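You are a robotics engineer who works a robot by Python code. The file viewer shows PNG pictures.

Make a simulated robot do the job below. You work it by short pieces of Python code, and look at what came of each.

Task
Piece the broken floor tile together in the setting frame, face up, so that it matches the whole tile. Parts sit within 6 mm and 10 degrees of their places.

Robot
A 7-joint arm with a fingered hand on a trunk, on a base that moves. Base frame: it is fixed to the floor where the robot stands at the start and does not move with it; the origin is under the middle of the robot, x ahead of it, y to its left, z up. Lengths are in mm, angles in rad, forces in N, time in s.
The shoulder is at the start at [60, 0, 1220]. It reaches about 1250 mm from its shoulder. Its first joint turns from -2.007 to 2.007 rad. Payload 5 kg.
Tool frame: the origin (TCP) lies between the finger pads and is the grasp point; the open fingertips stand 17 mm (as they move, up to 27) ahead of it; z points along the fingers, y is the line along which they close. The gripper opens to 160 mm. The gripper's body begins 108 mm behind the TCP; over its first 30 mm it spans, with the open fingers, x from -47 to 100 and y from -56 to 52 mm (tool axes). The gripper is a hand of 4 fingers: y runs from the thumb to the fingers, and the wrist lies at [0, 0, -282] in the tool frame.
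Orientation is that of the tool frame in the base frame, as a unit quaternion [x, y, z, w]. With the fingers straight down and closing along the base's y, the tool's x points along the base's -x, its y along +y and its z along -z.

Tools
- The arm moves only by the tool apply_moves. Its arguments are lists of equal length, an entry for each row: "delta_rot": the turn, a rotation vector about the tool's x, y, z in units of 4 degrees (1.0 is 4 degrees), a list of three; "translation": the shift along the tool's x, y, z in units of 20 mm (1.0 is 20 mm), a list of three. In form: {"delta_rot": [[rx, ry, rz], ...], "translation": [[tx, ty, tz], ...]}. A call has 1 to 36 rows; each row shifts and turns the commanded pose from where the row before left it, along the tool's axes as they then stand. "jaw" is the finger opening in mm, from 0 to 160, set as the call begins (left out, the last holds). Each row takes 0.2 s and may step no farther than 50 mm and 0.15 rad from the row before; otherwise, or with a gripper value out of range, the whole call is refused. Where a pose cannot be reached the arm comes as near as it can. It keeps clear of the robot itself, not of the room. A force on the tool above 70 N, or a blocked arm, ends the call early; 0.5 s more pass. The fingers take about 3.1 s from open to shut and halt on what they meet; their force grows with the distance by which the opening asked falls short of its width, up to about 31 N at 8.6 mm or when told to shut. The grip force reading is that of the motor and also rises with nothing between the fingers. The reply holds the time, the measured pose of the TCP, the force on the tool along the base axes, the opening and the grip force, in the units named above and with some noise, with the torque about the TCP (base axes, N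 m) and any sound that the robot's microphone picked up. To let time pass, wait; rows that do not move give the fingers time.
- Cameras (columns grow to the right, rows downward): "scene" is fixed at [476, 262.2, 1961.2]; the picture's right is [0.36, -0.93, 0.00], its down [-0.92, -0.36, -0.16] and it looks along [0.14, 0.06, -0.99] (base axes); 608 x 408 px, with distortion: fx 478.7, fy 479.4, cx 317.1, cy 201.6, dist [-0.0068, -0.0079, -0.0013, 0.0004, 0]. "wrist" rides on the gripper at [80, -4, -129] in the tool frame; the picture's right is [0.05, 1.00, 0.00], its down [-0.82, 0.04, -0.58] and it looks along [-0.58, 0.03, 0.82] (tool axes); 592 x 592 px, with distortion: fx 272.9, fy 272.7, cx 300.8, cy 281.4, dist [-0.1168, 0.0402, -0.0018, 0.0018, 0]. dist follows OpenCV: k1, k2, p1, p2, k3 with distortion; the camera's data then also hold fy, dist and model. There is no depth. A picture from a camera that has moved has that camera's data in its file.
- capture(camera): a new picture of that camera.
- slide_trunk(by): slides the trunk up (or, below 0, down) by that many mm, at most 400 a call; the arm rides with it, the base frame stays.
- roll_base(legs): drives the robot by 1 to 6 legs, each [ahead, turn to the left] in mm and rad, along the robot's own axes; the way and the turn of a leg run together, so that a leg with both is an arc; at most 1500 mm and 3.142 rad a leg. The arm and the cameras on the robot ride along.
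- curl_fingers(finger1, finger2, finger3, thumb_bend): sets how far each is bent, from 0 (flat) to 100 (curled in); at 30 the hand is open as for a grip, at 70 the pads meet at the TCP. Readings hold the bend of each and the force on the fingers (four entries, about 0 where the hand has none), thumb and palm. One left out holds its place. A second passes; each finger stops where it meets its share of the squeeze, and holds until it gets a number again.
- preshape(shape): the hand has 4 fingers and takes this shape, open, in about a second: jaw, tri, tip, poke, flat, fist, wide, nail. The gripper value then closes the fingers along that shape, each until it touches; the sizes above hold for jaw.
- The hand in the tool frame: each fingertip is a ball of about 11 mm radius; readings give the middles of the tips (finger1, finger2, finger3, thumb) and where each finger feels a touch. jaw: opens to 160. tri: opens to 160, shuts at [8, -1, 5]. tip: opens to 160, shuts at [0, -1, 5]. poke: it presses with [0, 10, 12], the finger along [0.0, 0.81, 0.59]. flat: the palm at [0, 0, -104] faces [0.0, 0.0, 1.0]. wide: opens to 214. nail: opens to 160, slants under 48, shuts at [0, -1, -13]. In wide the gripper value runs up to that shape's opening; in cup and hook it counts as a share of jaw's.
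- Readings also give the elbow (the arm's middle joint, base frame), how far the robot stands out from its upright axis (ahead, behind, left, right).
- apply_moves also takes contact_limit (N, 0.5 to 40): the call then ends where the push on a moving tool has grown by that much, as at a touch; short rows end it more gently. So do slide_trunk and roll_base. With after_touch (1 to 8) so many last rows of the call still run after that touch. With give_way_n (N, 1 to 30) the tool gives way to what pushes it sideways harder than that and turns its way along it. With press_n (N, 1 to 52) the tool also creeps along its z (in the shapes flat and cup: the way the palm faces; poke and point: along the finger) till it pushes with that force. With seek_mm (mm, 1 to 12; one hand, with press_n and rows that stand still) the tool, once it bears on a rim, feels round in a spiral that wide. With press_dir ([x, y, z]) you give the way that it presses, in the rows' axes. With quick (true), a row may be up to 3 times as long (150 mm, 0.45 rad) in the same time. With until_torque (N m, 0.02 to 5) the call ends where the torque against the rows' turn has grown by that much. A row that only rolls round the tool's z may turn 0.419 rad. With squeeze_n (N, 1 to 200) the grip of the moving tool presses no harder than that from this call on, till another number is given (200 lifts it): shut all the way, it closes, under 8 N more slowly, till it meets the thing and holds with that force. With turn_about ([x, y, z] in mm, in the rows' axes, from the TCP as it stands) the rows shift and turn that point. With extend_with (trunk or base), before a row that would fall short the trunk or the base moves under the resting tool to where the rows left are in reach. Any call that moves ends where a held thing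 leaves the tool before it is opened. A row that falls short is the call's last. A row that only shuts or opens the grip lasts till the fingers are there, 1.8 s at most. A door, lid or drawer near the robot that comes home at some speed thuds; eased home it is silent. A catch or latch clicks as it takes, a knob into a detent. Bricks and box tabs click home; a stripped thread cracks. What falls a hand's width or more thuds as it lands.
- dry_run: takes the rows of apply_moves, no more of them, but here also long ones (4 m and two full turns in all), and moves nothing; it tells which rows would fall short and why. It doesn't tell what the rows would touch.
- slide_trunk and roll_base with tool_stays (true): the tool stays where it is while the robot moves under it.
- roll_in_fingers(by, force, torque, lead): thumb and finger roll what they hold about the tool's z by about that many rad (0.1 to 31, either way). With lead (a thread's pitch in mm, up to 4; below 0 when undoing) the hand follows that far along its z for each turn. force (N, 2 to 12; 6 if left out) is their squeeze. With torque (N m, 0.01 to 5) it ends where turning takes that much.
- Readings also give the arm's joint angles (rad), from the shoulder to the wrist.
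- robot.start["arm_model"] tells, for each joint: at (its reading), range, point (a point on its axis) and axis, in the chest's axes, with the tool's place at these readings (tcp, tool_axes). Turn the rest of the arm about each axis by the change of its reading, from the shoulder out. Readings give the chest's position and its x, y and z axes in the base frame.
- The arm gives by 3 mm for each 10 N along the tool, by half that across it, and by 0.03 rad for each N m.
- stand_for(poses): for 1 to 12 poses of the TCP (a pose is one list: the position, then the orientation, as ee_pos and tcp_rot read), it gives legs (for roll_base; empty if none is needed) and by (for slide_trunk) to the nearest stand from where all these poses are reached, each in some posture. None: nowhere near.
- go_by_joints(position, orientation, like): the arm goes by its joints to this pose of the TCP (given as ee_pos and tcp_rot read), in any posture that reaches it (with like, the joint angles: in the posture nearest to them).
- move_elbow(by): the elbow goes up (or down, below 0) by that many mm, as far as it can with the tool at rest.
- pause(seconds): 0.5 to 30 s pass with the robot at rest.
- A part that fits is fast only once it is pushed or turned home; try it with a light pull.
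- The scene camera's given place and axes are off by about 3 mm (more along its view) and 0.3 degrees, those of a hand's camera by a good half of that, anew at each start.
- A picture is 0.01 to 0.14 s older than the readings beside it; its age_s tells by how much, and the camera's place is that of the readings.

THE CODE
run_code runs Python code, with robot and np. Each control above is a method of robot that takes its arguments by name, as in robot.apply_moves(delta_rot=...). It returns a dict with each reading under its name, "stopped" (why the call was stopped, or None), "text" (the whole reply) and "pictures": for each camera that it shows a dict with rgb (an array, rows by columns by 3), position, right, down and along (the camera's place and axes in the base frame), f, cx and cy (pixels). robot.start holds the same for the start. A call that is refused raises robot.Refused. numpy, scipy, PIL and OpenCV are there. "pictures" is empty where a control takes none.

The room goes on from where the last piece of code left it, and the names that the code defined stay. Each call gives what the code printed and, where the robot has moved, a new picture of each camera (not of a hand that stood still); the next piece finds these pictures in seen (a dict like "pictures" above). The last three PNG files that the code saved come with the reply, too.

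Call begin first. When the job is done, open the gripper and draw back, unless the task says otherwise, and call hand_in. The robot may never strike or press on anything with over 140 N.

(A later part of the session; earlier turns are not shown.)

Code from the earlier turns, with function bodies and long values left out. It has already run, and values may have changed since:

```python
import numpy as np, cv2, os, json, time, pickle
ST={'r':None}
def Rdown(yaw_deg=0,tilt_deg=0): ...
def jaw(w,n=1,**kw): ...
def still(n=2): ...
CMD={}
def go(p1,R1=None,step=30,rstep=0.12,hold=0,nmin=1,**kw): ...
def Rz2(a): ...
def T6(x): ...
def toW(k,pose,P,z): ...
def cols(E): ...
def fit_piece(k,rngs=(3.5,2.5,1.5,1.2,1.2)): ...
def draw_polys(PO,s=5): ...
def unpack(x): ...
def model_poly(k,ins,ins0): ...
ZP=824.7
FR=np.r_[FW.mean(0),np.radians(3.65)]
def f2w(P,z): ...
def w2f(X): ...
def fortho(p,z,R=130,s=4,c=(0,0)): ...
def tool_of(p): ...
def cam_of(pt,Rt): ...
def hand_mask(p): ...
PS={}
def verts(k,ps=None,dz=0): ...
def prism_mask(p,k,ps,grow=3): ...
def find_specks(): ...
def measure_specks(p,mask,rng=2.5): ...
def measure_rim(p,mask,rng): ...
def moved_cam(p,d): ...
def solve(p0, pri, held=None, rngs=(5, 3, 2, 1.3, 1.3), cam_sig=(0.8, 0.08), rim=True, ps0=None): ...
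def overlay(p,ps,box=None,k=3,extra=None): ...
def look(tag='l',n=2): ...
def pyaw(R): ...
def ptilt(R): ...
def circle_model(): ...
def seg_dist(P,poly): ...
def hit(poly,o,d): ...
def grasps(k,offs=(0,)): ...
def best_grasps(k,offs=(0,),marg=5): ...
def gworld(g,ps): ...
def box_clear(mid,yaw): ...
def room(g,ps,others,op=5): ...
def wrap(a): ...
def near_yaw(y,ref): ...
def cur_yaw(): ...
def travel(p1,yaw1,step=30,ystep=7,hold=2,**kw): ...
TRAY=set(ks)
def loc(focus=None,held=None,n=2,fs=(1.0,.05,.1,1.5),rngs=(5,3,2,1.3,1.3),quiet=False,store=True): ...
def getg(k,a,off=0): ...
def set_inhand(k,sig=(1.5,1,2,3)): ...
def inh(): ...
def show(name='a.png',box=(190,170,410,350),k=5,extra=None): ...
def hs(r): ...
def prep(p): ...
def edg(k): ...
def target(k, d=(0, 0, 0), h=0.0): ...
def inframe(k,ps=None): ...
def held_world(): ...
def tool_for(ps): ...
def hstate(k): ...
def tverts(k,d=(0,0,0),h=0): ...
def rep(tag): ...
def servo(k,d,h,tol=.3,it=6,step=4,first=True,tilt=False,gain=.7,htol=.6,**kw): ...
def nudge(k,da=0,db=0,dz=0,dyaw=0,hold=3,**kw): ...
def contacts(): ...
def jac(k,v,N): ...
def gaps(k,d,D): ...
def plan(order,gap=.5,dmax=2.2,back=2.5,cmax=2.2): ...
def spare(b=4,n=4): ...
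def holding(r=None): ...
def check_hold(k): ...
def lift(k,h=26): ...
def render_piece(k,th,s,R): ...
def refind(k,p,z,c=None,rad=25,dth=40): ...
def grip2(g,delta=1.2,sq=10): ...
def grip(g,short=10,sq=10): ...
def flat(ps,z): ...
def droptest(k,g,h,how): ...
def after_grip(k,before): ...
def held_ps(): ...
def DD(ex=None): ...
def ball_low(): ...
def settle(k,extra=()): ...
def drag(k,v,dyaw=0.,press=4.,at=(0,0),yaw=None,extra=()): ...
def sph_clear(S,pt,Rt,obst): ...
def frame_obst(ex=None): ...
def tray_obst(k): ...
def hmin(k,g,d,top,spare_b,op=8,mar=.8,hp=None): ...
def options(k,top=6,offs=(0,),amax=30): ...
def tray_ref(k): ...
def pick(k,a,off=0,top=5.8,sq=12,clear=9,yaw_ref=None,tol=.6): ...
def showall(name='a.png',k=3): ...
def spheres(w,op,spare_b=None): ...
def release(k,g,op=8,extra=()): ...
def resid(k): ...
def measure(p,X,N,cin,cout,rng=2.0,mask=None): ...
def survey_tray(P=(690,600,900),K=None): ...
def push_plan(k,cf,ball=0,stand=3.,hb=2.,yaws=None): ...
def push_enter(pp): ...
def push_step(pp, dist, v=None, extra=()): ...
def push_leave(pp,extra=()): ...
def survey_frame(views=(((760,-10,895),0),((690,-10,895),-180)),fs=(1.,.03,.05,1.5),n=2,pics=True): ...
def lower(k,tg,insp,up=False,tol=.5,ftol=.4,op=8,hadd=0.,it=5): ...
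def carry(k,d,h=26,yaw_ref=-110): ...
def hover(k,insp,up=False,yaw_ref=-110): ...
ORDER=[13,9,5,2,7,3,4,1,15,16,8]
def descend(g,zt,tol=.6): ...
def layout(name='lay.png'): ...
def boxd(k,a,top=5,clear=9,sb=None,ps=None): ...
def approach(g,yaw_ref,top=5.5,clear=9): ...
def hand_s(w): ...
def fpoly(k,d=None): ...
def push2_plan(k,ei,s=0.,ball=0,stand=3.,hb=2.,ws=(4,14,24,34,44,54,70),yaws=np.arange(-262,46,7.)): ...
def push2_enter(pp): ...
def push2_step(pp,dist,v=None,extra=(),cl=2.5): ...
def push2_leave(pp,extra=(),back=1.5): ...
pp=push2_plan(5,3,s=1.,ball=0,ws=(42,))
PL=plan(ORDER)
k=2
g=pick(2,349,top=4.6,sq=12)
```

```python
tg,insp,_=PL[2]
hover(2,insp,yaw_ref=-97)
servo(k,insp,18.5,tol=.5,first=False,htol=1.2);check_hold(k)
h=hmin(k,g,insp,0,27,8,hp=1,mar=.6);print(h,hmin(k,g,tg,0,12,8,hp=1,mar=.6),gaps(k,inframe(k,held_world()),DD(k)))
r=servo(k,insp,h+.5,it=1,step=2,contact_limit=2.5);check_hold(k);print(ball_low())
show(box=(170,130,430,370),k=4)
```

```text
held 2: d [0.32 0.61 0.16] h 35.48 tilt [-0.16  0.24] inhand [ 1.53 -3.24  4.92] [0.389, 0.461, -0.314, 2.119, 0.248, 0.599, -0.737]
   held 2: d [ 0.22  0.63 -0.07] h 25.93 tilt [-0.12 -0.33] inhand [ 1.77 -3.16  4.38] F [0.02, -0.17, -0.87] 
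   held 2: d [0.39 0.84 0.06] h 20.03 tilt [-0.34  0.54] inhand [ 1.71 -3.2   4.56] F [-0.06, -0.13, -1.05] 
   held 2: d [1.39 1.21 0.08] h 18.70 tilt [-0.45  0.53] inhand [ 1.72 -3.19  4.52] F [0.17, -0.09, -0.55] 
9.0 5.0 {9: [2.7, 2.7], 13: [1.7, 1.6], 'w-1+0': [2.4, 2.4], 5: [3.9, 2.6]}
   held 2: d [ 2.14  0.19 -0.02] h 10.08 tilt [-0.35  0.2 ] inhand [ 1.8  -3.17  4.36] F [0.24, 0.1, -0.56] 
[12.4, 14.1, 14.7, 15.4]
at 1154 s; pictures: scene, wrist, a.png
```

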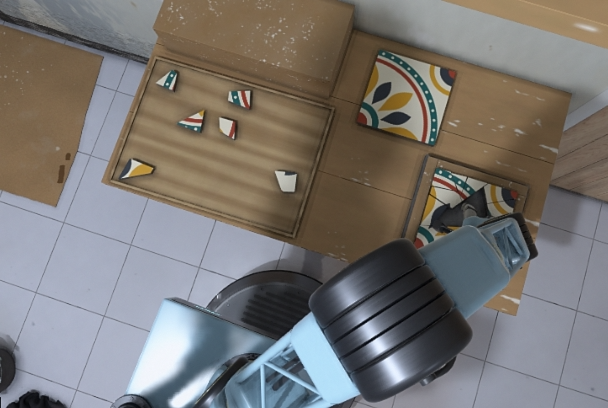

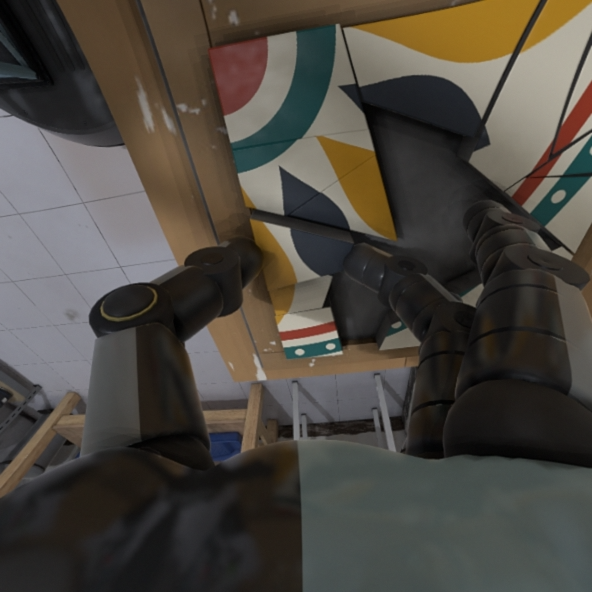

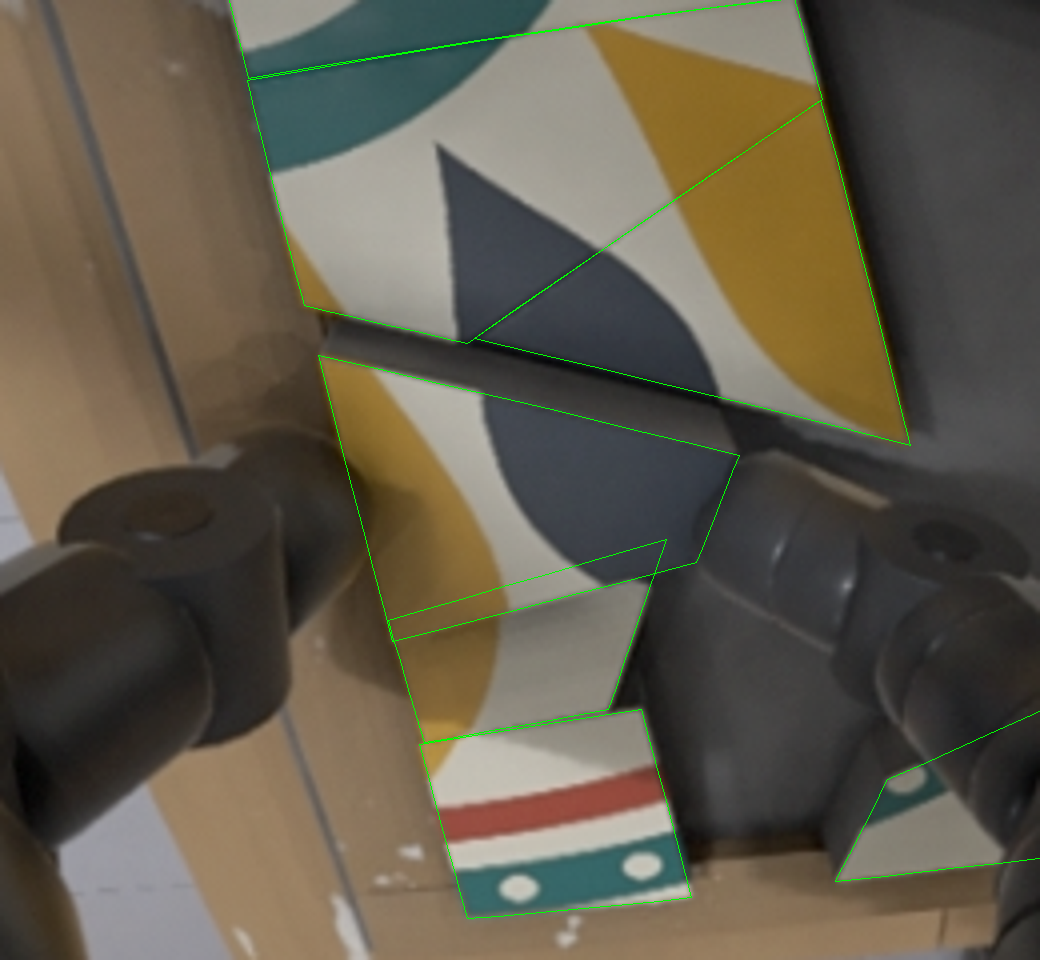

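```python
r=spare();print(hs(r));loc(held=k,quiet=True);check_hold(k);print(hstate(k))
r=servo(k,(.8,.5,0),5.4,it=1,step=1.5,contact_limit=2.5);check_hold(k)
r=servo(k,(-.3,.4,0),5.4,it=4,tol=.4,step=1,first=False,htol=.8,contact_limit=2.5);check_hold(k)
print(ball_low(),gaps(k,inframe(k,held_world()),DD(k)))
```

```text
open 142.9 gf 10.0 bend [6.0, 59.0, 5.0, 59.0] ff [0.1, 9.9, 0.1, 0.0, 9.9, 0.0] tips [[29.8, 120.4, -11.1], [-0.2, 33.0, 5.5], [-29.8, 120.4, -11.1], [0.1, -34.4, 4.0]]
held 2: d [ 2.13  0.22 -0.05] h 10.13 tilt [-0.3   0.17] inhand [ 1.81 -3.17  4.36]
   held 2: d [-0.14  0.46 -0.03] h 4.32 tilt [-0.18  0.33] inhand [ 1.79 -3.21  4.48] F [-0.04, -0.21, -0.47] 
   held 2: d [-0.26  1.35  0.  ] h 5.41 tilt [-0.24  0.36] inhand [ 1.77 -3.2   4.5 ] F [-0.25, 0.11, -0.62] 
   held 2: d [-0.2   1.25  0.06] h 5.63 tilt [-0.14  0.6 ] inhand [ 1.75 -3.2   4.54] F [-0.01, -0.21, -0.7] 
   held 2: d [-0.8  -0.03 -0.  ] h 6.47 tilt [-0.25  0.33] inhand [ 1.81 -3.17  4.39] F [-0.15, -0.06, -0.44] 
   held 2: d [0.29 0.18 0.03] h 5.03 tilt [-0.1  0.5] inhand [ 1.77 -3.19  4.49] F [0.06, -0.14, -0.31] 
[7.5, 9.2, 26.6, 26.4] {9: [4.1, 4.0], 13: [3.0, 3.0], 'w-1+0': [1.3, 1.3], 5: [3.1, 1.8]}
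at 1162 s; pictures: scene, wrist
```

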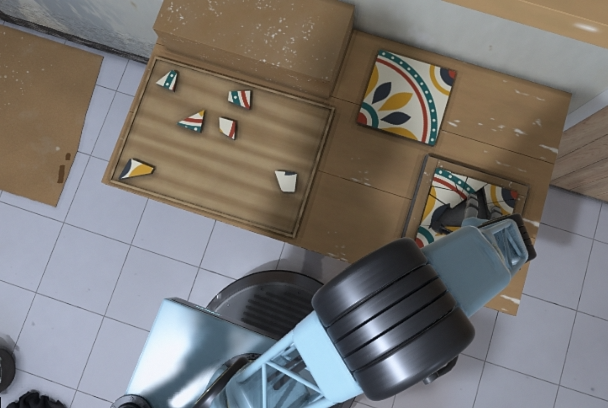

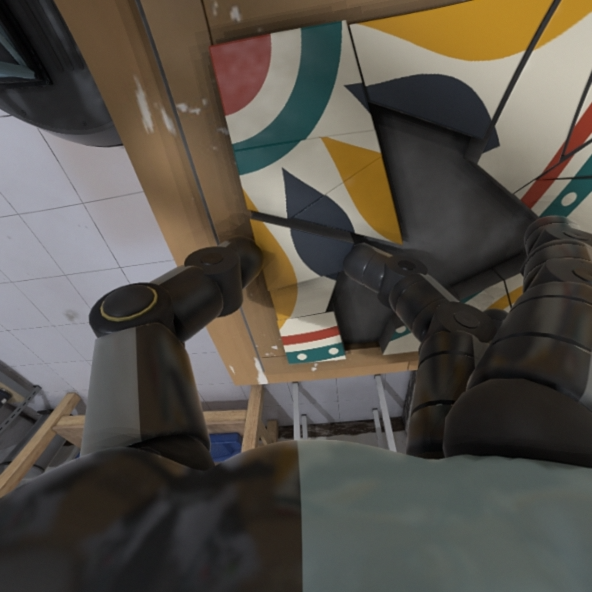

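```python
nudge(2,da=-.5,db=.2,dz=.5,contact_limit=2.5);gp=gaps(2,inframe(2,held_world()),DD(2));print(gp,ball_low())
if ball_low()[0]>7.2:
    release(2,g,op=7,extra=[5,9]);show(box=(170,130,430,370),k=4)
    PL=plan(ORDER)
    for j in PL: print(j,[np.round(x,2) for x in PL[j]])
    for j in [7,3,1,8]:
        print('---',j);options(j,top=4.5)
```

```text
held 2: d [ 0.07  1.11 -0.02] h 5.83 tilt [-0.01  0.43] inhand [ 1.78 -3.18  4.47] Fab [ 0.2 -0.1] Fz -0.5 9.9 9.8 
{9: [3.3, 3.2], 13: [2.2, 2.2], 'w-1+0': [1.1, 1.1], 5: [4.0, 2.7]} [8.3, 9.9, 27.3, 27.1]
  released 2 at [ 0.07  1.11 -0.02] h 5.8 -> [0.58 1.9  0.12] (167, 183, 0.09) (free fit h -0.23 tilt [-0.   0.2]) gaps {9: [2.3, 2.3], 13: [1.3, 1.3], 'w-1+0': [1.5, 1.6], 5: [4.9, 3.9]}
7 [array([ 0.6 , -1.41, -0.  ]), array([-0.05,  0.16, -0.  ]), np.float64(2.2)]
3 [array([ 0.04, -0.11, -0.  ]), array([ 0.56,  1.19, -0.  ]), np.float64(2.2)]
1 [array([ 2.2 , -0.71, -0.  ]), array([ 0.19, -0.36, -0.  ]), np.float64(1.7)]
15 [array([-0.43, -1.04, -0.  ]), array([ 0.87,  0.16, -0.  ]), np.float64(1.61)]
16 [array([-0., -0., -0.]), array([ 0.46, -1.19, -0.  ]), np.float64(1.6)]
8 [array([-0., -0., -0.]), array([ 1.38, -2.1 , -0.  ]), np.float64(1.6)]
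--- 7
7 a140 off0 ang24 w36 m17 yaw-66->53 | room 51.5 spare 0.9 box 38 | h(spare down) 14.2 h(up) 14.2
7 a320 off0 ang24 w36 m17 yaw116->-126 | room 51.1 spare 56.7 box 80 | h(spare down) 13.5 h(up) 13.5
7 a190 off0 ang27 w39 m12 yaw-14->105 | room 15.4 spare -11.0 box 91 | h(spare down) 12.5 h(up) 3.5
7 a10 off0 ang27 w39 m12 yaw165->-77 | room 15.2 spare -11.0 box 99 | h(spare down) 12.5 h(up) 0.5
--- 3
3 a272 off0 ang2 w54 m8 yaw18->-174 | room 37.5 spare -0.4 box 42 | h(spare down) 4.5 h(up) 4.5
3 a92 off0 ang2 w54 m8 yaw-162->6 | room 37.7 spare 94.5 box 9 | h(spare down) 12.5 h(up) 5.2
3 a355 off0 ang12 w36 m21 yaw102->-91 | room 9.4 spare -9.0 box -19 | h(spare down) 14.2 h(up) 14.2
3 a175 off0 ang12 w36 m21 yaw-79->88 | room 11.0 spare 99.0 box -57 | h(spare down) 14.2 h(up) 14.2
--- 1
1 a45 off0 ang8 w46 m7 yaw80->-42 | room 75.9 spare 37.2 box -11 | h(spare down) 13.5 h(up) 13.5
1 a225 off0 ang8 w46 m7 yaw-99->139 | room 75.0 spare 99.0 box -48 | h(spare down) 14.2 h(up) 14.2
1 a137 off0 ang21 w34 m18 yaw172->50 | room 67.2 spare -0.9 box 52 | h(spare down) 14.2 h(up) 14.2
1 a317 off0 ang21 w34 m18 yaw-7->-129 | room 68.2 spare 99.0 box 29 | h(spare down) 13.5 h(up) 13.5
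--- 8
8 a160 off0 ang3 w37 m9 yaw23->74 | room 11.9 spare -10.8 box 99 | h(spare down) 12.5 h(up) 9.8
8 a340 off0 ang3 w37 m9 yaw-156->-106 | room 13.5 spare 31.7 box 79 | h(spare down) 11.8 h(up) 6.2
8 a45 off0 ang8 w37 m11 yaw-92->-42 | room 9.8 spare -3.7 box 24 | h(spare down) 13.5 h(up) 13.5
8 a225 off0 ang8 w37 m11 yaw89->139 | room 11.5 spare 52.3 box 61 | h(spare down) 14.2 h(up) 14.2
at 1167 s; pictures: scene, wrist, a.png
```

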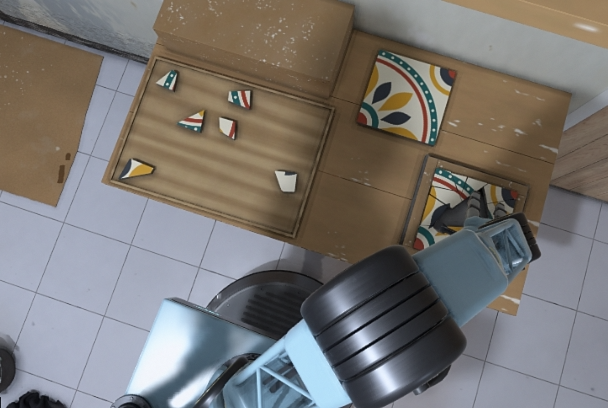

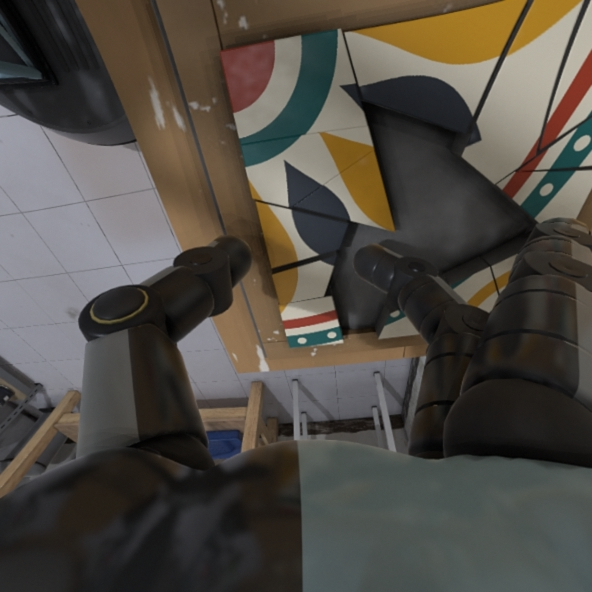

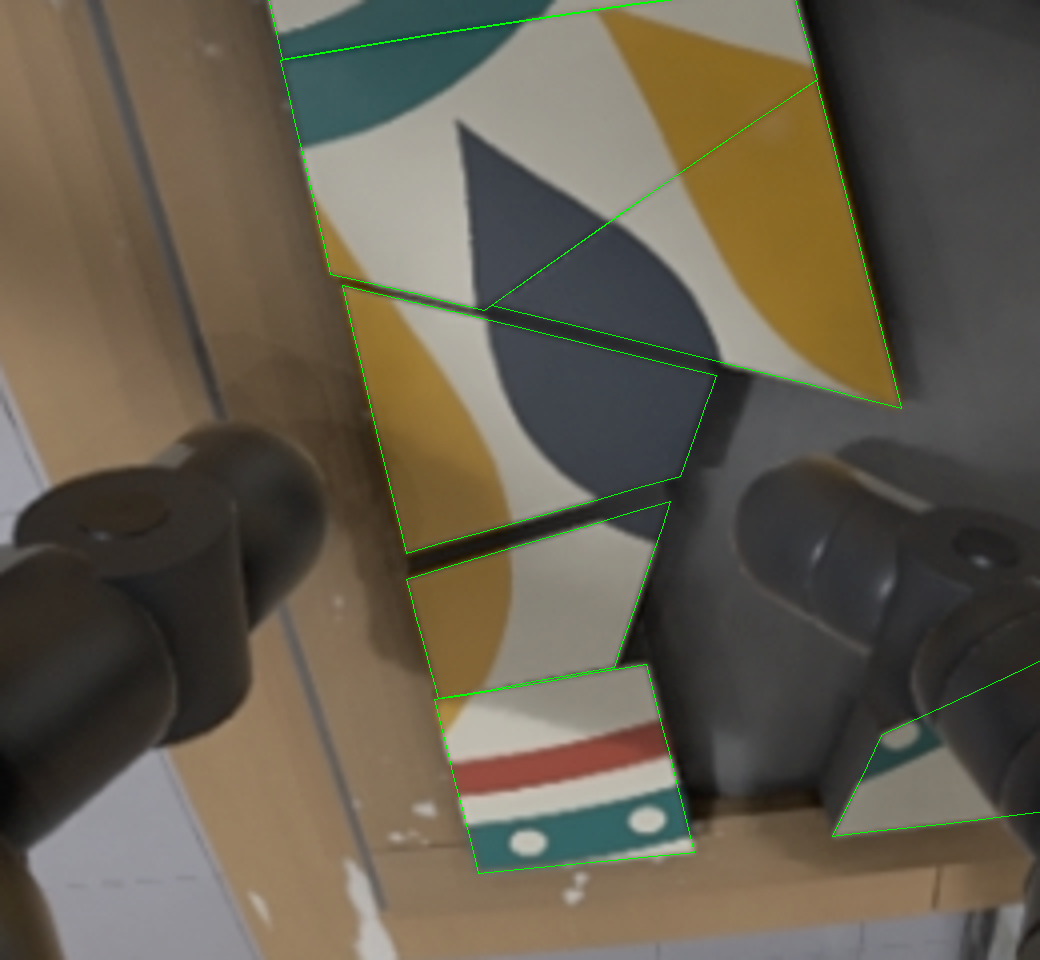

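```python
print(tray_ref(8),cur_yaw())
k=8;g=pick(8,340,top=4.8,sq=12)
show(box=(170,130,430,370),k=4);print(ball_low(),hs(ST['r']),cur_yaw(),ST['r']['joint angles'])
```

```text
-64.02601080042126 -96.86228115457439
  loc tool [732.75 609.7  847.1 ] err [1.08 0.07 0.6 ] [-0.05 -0.16 -0.09] sd [0.17 0.2  0.17] {8: (138, 150, 0.11)}
  at grip: err(tool) [-0.09 -0.45  0.06] it 4 [0.1, -0.6, 0.2]
  grip open 32.6 gf 12.5 bend [27.0, 63.0, 28.0, 62.0] ff [0.1, 10.3, 0.1, 0.0, 10.1, 0.0] tips [[30.0, 93.7, 4.1], [0.2, 26.1, 5.9], [-30.3, 93.3, 4.8], [-0.3, -29.6, 4.1]]
  on tray: bias 0.07 shift [-0.39  0.53 -0.  ] turn -0.09 tilt [0.08 0.31] inhand [ 0.54 -0.03  4.55] (107, 150, 0.05)
  lifted: z 849.9 tilt [0.09 0.26] inhand [ 0.53 -0.04  4.56] -> [ 0.5  -0.04  4.59] F [0.12, -0.06, -0.53] (97, 150, 0.05) [0.1, 10.2, 0.0, 0.0, 10.1, 0.0] [27.0, 63.0, 28.0, 62.0]
[12.4, 13.6, 15.6, 14.7] open 32.6 gf 11.8 bend [27.0, 63.0, 28.0, 62.0] ff [0.1, 10.2, 0.0, 0.0, 10.1, 0.0] tips [[30.0, 93.7, 4.1], [0.2, 26.1, 5.9], [-30.3, 93.3, 4.8], [-0.3, -29.6, 4.1]] -156.5753596017847 [-0.773, 0.583, -0.332, 1.979, 0.311, 0.627, 1.424]
at 1188 s; pictures: scene, wrist, a.png
```

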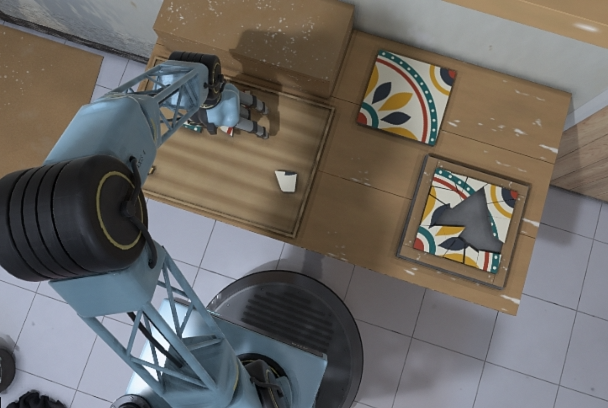

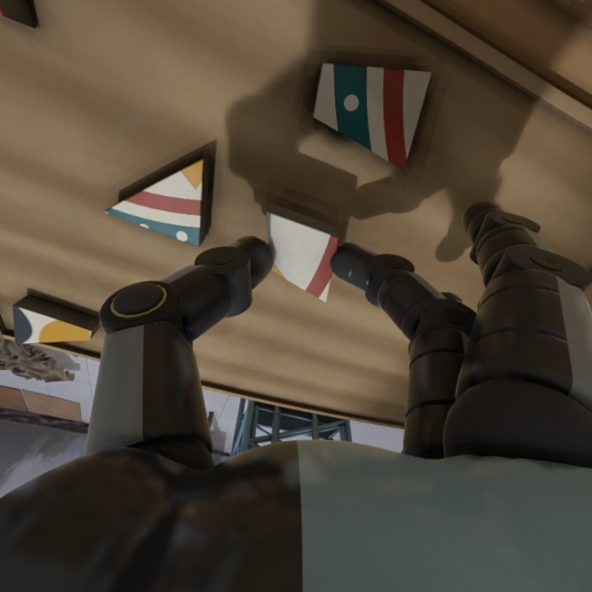

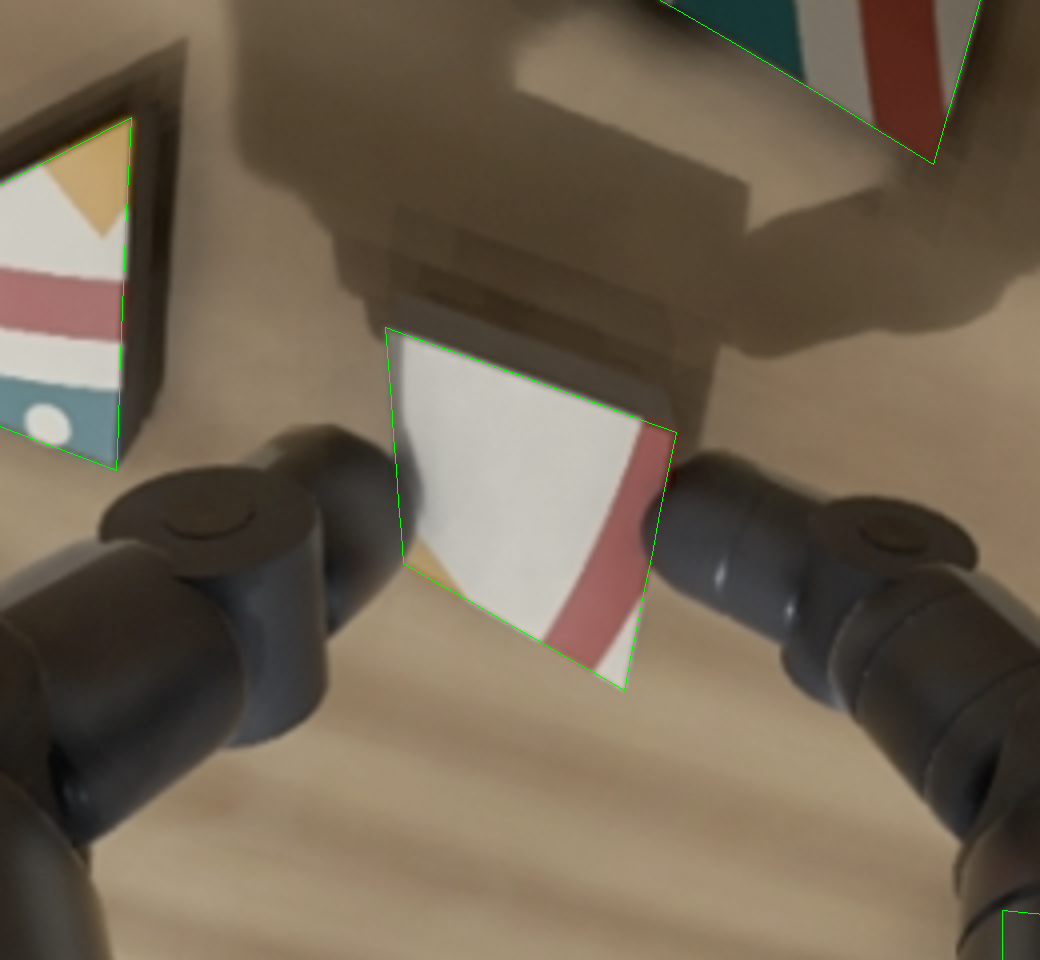

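```python
go(CMD['p']+[10,-95,0],step=10,hold=2);loc(held=k,quiet=True);check_hold(k);print(inh())
go(CMD['p']+[0,0,ZP+6-held_world()[0][2]],step=4,hold=2);loc(held=k,quiet=True);check_hold(k);print(inh())
r=go(CMD['p']+[0,0,ZP+.8-held_world()[0][2]],step=1.5,hold=2,contact_limit=2.5);loc(held=k,quiet=True);print(inh(),r['force'],r['stopped'])
ps=held_world();jaw(float(g['w']+9),3);still(2);PS[8]=flat(ps,ZP);TRAY.add(8)
go(CMD['p']+[0,0,18],step=5,hold=2);loc(8,fs=(2,.03,.05,3),rngs=(7,5,3,2,1.3,1.3));print(PS[8][0],ps[0])
options(7,top=3.6)
```

```text
inhand t [ 0.34 -0.    4.94] yaw 69.96 | world z 848.45 tilt [0.35 0.34]
inhand t [ 0.58 -0.07  4.55] yaw 69.88 | world z 830.92 tilt [0.07 0.56]
inhand t [ 0.63 -0.07  4.47] yaw 69.90 | world z 825.89 tilt [0.04 0.43] [0.5, 0.5, -1.0] None
  loc tool [740.21 513.98 848.96] err [-0.7  -0.63  0.6 ] [ 0.05  0.   -0.01] sd [0.21 0.22 0.17] {8: (142, 150, 0.14)}
[741.94089541 514.96339381 824.69739769] [741.4269844  514.91113266 825.81290131]
7 a140 off0 ang24 w36 m17 yaw-66->53 | room 51.4 spare 0.6 box 38 | h(spare down) 15.2 h(up) 15.2
7 a320 off0 ang24 w36 m17 yaw116->-126 | room 51.0 spare 56.7 box 80 | h(spare down) 14.2 h(up) 14.2
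7 a190 off0 ang27 w39 m12 yaw-14->105 | room 47.2 spare -11.0 box 91 | h(spare down) 13.2 h(up) 4.2
7 a10 off0 ang27 w39 m12 yaw165->-77 | room 47.5 spare 34.0 box 99 | h(spare down) 13.2 h(up) 0.5
at 1197 s; pictures: scene, wrist
```

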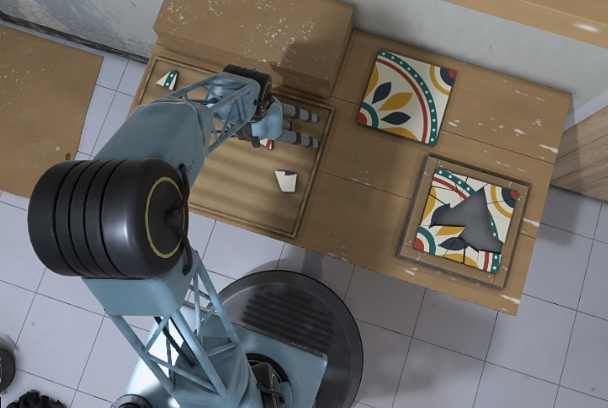

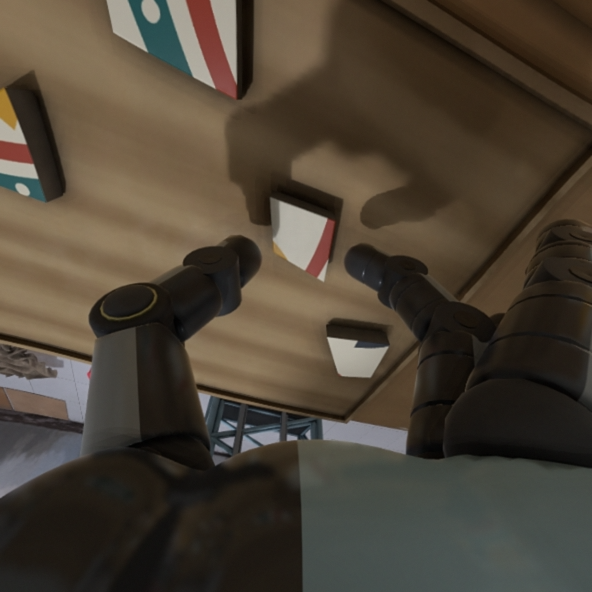

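```python
k=7;g=pick(7,10,top=3.5,sq=12)
show(box=(170,130,430,370),k=4);print(ball_low(),hs(ST['r']),cur_yaw(),ST['r']['joint angles'])
for i in range(2):
    still(4);loc(held=k,quiet=True);print(inh(),ST['r']['opening'])
```

```text
loc tool [718.9  689.95 846.06] err [-0.1   0.65  0.86] [ 0.1  -0.06  0.34] sd [0.16 0.21 0.14] {7: (144, 245, 0.07)}
  at grip: err(tool) [-0.16 -0.01  0.01] it 5 [0.0, 0.3, -0.3]
  grip open 33.4 gf 12.1 bend [26.0, 62.0, 27.0, 62.0] ff [0.0, 8.9, 0.1, 0.0, 9.0, 0.0] tips [[29.7, 95.2, 4.9], [0.7, 27.0, 5.3], [-30.0, 95.3, 4.2], [0.2, -29.2, 3.5]]
  on tray: bias -0.07 shift [-0.67 -0.17  0.  ] turn -0.19 tilt [-0.45 -0.62] inhand [-5.94 -2.85  3.34] (135, 245, 0.08)
  lifted: z 851.2 tilt [-0.59 -0.6 ] inhand [-5.94 -2.89  3.24] -> [-6.   -2.9   3.31] F [-0.03, -0.16, -0.43] (149, 245, 0.08) [0.0, 9.2, 0.0, 0.1, 9.2, 0.1] [27.0, 62.0, 27.0, 62.0]
[13.2, 14.2, 14.5, 15.2] open 33.3 gf 12.1 bend [27.0, 62.0, 27.0, 62.0] ff [0.0, 9.2, 0.0, 0.1, 9.2, 0.1] tips [[29.7, 95.2, 4.9], [0.7, 27.0, 5.3], [-30.0, 95.3, 4.2], [0.2, -29.2, 3.5]] -195.60134781030987 [-0.981, 0.653, -0.459, 1.887, 0.435, 0.702, 2.133]
inhand t [-5.97 -2.9   3.26] yaw 99.33 | world z 851.18 tilt [-0.61 -0.61] 33.3
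inhand t [-5.99 -2.9   3.29] yaw 99.34 | world z 851.16 tilt [-0.61 -0.63] 33.3
at 1218 s; pictures: scene, wrist, a.png
```

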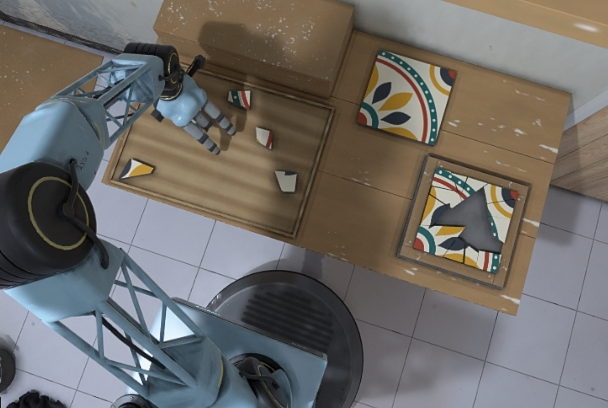

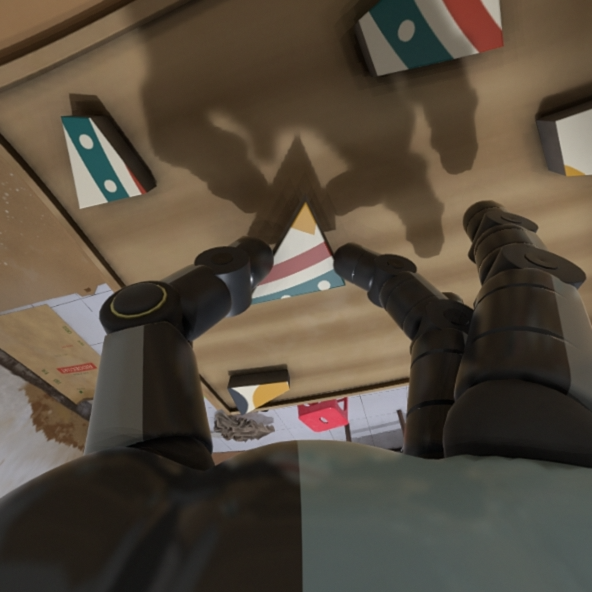

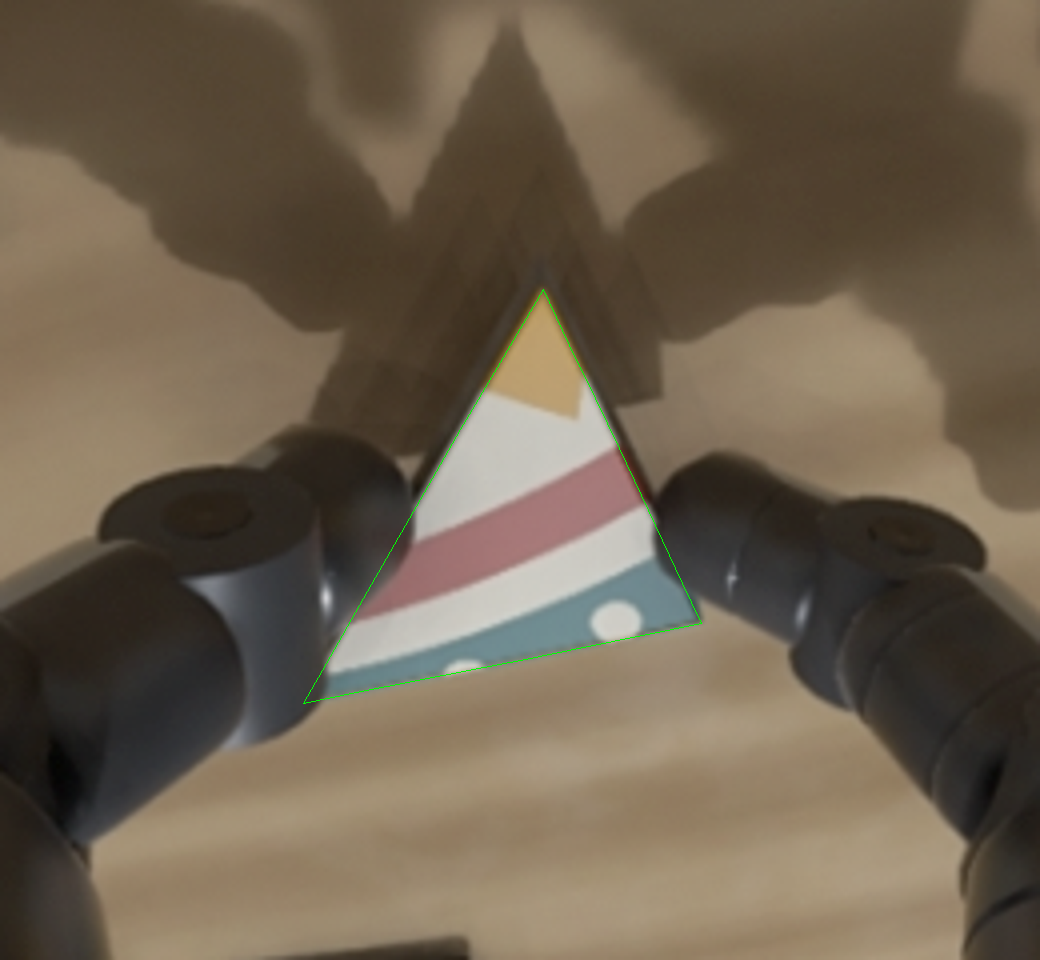

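```python
tg,insp,_=PL[7]
hover(7,insp,yaw_ref=-77)
servo(k,insp,18.5,tol=.6,first=False,htol=1.2,it=3);check_hold(k)
h=hmin(k,g,insp,0,27,8,hp=1,mar=.6);print(h,hmin(k,g,tg,0,12,8,hp=1,mar=.6),gaps(k,inframe(k,held_world()),DD(k)))
r=servo(k,insp,h+.5,it=1,step=2,contact_limit=2.5);check_hold(k);print(ball_low())
show(box=(170,130,430,370),k=4)
```

```text
held 7: d [0.11 0.28 0.36] h 38.03 tilt [ 0.85 -0.98] inhand [-5.8  -2.97  2.62] [0.604, 0.555, 0.003, 1.899, -0.007, 0.682, -0.806]
   held 7: d [-1.13  0.79 -0.15] h 26.11 tilt [ 0.82 -0.89] inhand [-5.88 -2.95  2.76] F [-0.12, 0.06, -0.26] 
   held 7: d [-0.37 -0.33 -0.15] h 19.93 tilt [ 0.48 -0.25] inhand [-5.9  -2.93  2.78] F [-0.01, -0.19, -0.47] 
   held 7: d [0.44 0.57 0.03] h 18.07 tilt [-0.1   0.28] inhand [-6.21 -2.87  3.32] F [-0.06, -0.21, -0.68] 
13.5 0.5 {11: [2.5, 2.5], 14: [2.4, 2.4]}
   held 7: d [ 0.17  1.7  -0.25] h 15.42 tilt [ 0.82 -0.24] inhand [-5.7  -2.99  2.4 ] F [0.2, 0.51, -0.72] 
[16.2, 17.6, 17.8, 19.5]
at 1237 s; pictures: scene, wrist, a.png
```

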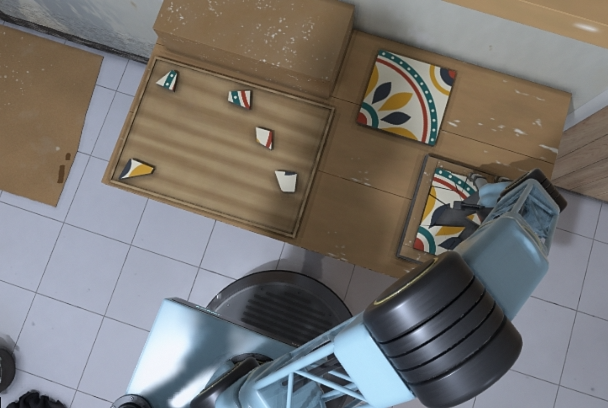

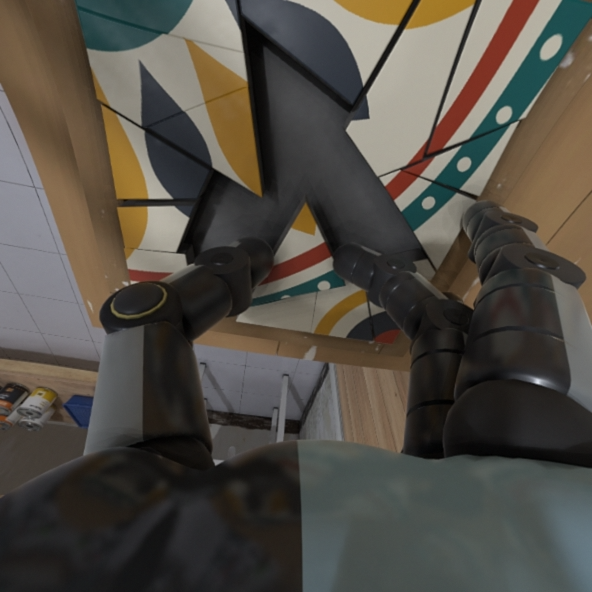

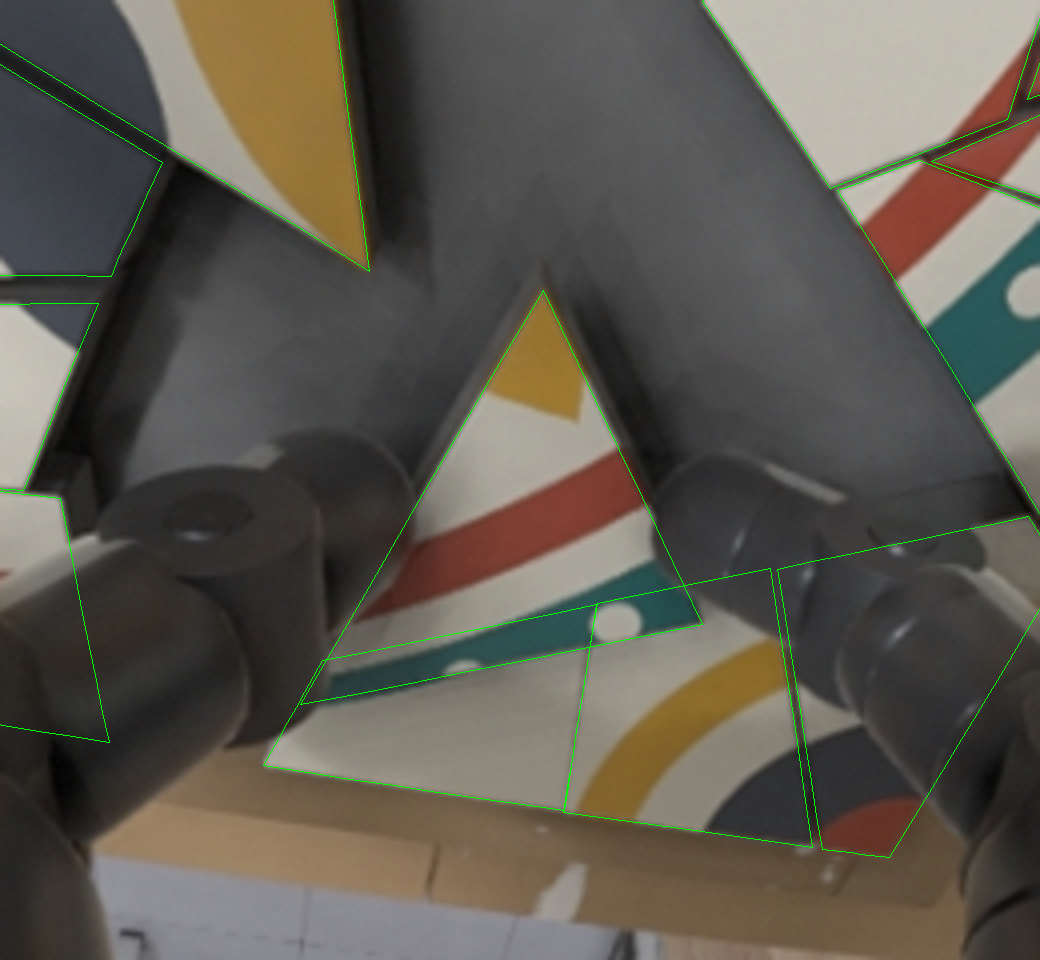

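```python
r=spare();print(hs(r));loc(held=k,quiet=True);check_hold(k);print(hstate(k))
r=servo(k,(0,.2,0),6,it=1,step=2,contact_limit=2.5);check_hold(k);print(ball_low())
if not r['stopped']:
    r=servo(k,(.3,-1.0,0),1.8,it=4,tol=.45,step=1.5,htol=.9,contact_limit=2.5);check_hold(k)
print(ball_low(),gaps(k,inframe(k,held_world()),DD(k)))
```

```text
open 138.3 gf 9.0 bend [4.0, 62.0, 3.0, 62.0] ff [0.1, 8.9, 0.0, 0.1, 8.9, 0.0] tips [[29.8, 120.9, -11.3], [0.7, 27.0, 5.3], [-29.7, 121.5, -12.0], [0.2, -29.2, 3.5]]
held 7: d [ 0.13  1.71 -0.26] h 15.49 tilt [ 0.92 -0.28] inhand [-5.67 -3.    2.34]
   held 7: d [-0.26 -0.51  0.37] h 6.16 tilt [0.25 0.23] inhand [-6.17 -2.91  3.19] F [-0.17, -0.24, -0.64] 
[7.7, 9.1, 25.7, 27.4]
   held 7: d [-0.17 -1.   -0.26] h 0.80 tilt [0.58 0.02] inhand [-5.81 -2.97  2.55] F [0.06, 0.06, -0.83] 
   held 7: d [ 0.02 -1.61  0.33] h 1.75 tilt [0.23 0.22] inhand [-6.16 -2.93  3.14] F [-0.02, 0.08, -0.76] 
   held 7: d [ 0.02 -1.38 -0.2 ] h 1.94 tilt [ 0.49 -0.1 ] inhand [-5.87 -2.96  2.65] F [0.07, -0.18, -0.62] 
[3.0, 4.3, 20.9, 22.5] {11: [1.1, 0.9], 14: [0.8, 0.8]}
at 1244 s; pictures: scene, wrist
```

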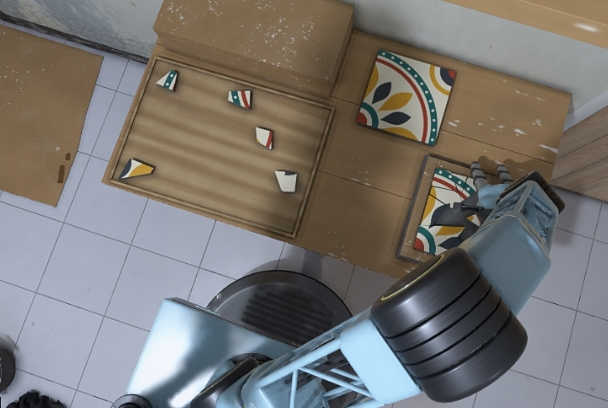

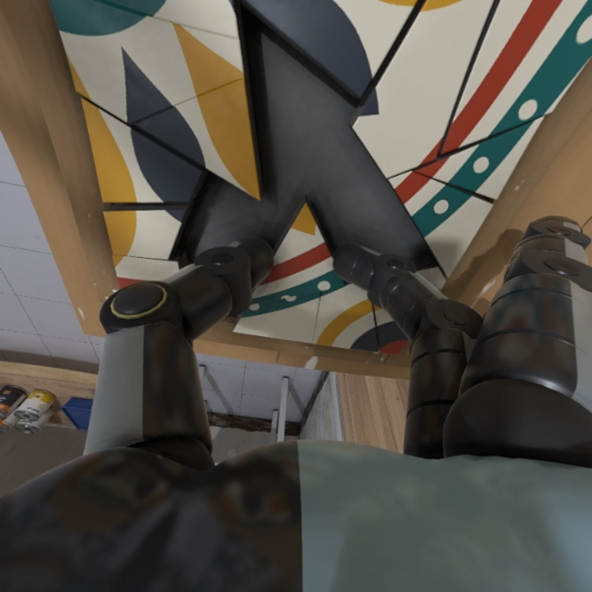

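```python
release(7,g,op=8,extra=[14,11]);show(box=(170,130,430,370),k=4)
PL=plan(ORDER)
for j in PL: print(j,[np.round(x,2) for x in PL[j]])
for j in [3,1]:
    print('---',j);options(j,top=4.5)
```

```text
released 7 at [ 0.02 -1.38 -0.2 ] h 1.9 -> [-0.05 -2.54  0.17] (196, 245, 0.11) (free fit h 0.65 tilt [ 0.4 -0.4]) gaps {11: [-0.1, 0.1], 14: [-0.1, -0.0]}
3 [array([ 0.14, -0.33, -0.  ]), array([ 0.3 ,  1.19, -0.  ]), np.float64(2.2)]
1 [array([ 1.36, -0.56, -0.  ]), array([-0.67, -0.31, -0.  ]), np.float64(2.19)]
15 [array([-0.33, -0.8 ,  0.02]), array([ 0.55, -0.23,  0.02]), np.float64(1.46)]
16 [array([-0., -0., -0.]), array([ 0.26, -0.96, -0.  ]), np.float64(1.46)]
8 [array([-0., -0., -0.]), array([ 0.16, -1.71, -0.  ]), np.float64(2.05)]
--- 3
3 a272 off0 ang2 w54 m8 yaw18->-174 | room 59.8 spare 42.4 box 42 | h(spare down) 4.5 h(up) 4.5
3 a92 off0 ang2 w54 m8 yaw-162->6 | room 62.1 spare 41.8 box 9 | h(spare down) 12.5 h(up) 5.2
3 a355 off0 ang12 w36 m21 yaw102->-91 | room 49.6 spare 20.5 box -19 | h(spare down) 14.2 h(up) 14.2
3 a175 off0 ang12 w36 m21 yaw-79->88 | room 49.4 spare 99.0 box -57 | h(spare down) 14.2 h(up) 14.2
--- 1
1 a45 off0 ang8 w46 m7 yaw80->-42 | room 99.0 spare 96.2 box -11 | h(spare down) 14.2 h(up) 14.2
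1 a225 off0 ang8 w46 m7 yaw-99->139 | room 99.0 spare 99.0 box -48 | h(spare down) 14.2 h(up) 14.2
1 a137 off0 ang21 w34 m18 yaw172->50 | room 99.0 spare 29.3 box 52 | h(spare down) 14.2 h(up) 14.2
1 a317 off0 ang21 w34 m18 yaw-7->-129 | room 99.0 spare 99.0 box 29 | h(spare down) 13.5 h(up) 13.5
at 1248 s; pictures: scene, wrist, a.png
```

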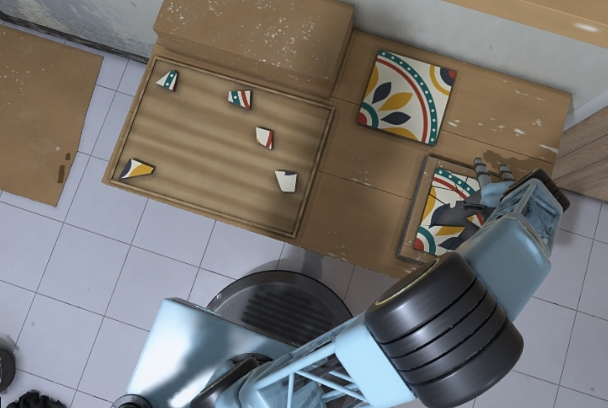

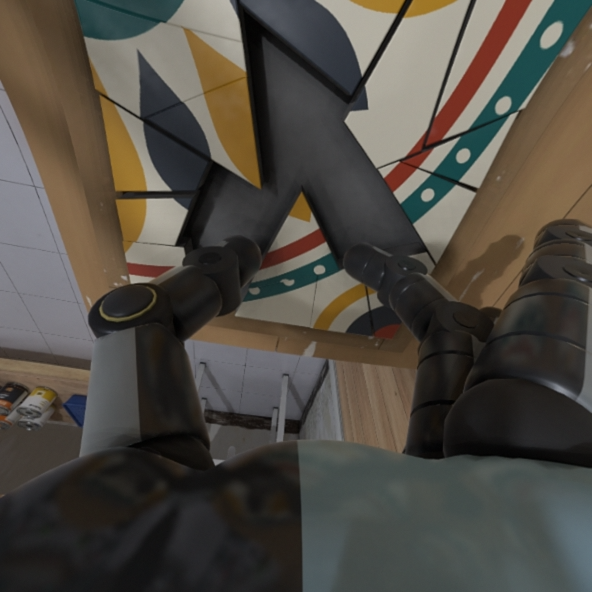

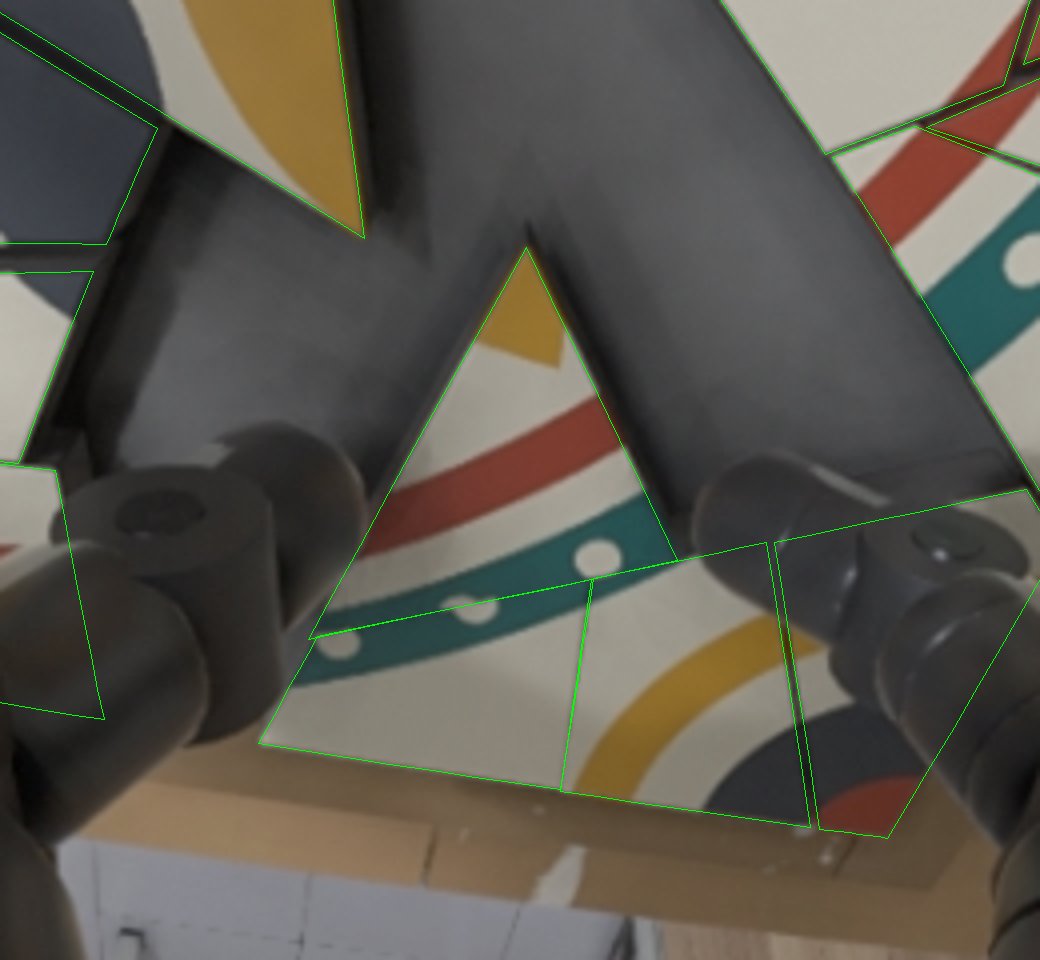

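```python
k=3;g=pick(3,272,top=4.6,sq=12)
show(box=(170,130,430,370),k=4);print(ball_low(),hs(ST['r']))
```

```text
loc tool [812.83 611.68 847.11] err [ 0.14 -0.86  0.81] [ 0.04  0.1  -0.06] sd [0.24 0.26 0.27] {3: (231, 253, 0.09)}
  at grip: err(tool) [-0.19 -0.39  0.05] it 0 [-0.3, -0.2, 0.4]
  grip open 48.5 gf 11.9 bend [19.0, 58.0, 25.0, 58.0] ff [0.0, 10.9, 0.0, 0.1, 10.8, 0.1] tips [[29.6, 102.2, 2.4], [0.2, 33.6, 5.6], [-30.3, 97.1, 4.1], [-0.3, -36.4, 4.0]]
  on tray: bias 0.21 shift [ 0.22 -0.14 -0.  ] turn -0.04 tilt [0.24 0.22] inhand [ 0.43 -3.02  4.28] (187, 253, 0.07)
  lifted: z 849.9 tilt [0.38 0.24] inhand [ 0.44 -3.01  4.24] -> [ 0.42 -3.01  4.24] F [-0.09, 0.26, -0.6] (197, 253, 0.07) [0.1, 10.9, 0.0, 0.1, 10.8, 0.0] [19.0, 58.0, 26.0, 58.0]
[12.1, 13.7, 17.1, 16.1] open 48.5 gf 12.6 bend [19.0, 58.0, 26.0, 58.0] ff [0.1, 10.9, 0.0, 0.1, 10.8, 0.0] tips [[29.6, 102.2, 2.4], [0.2, 33.6, 5.6], [-30.0, 95.9, 3.3], [-0.3, -36.4, 4.0]]
at 1268 s; pictures: scene, wrist, a.png
```

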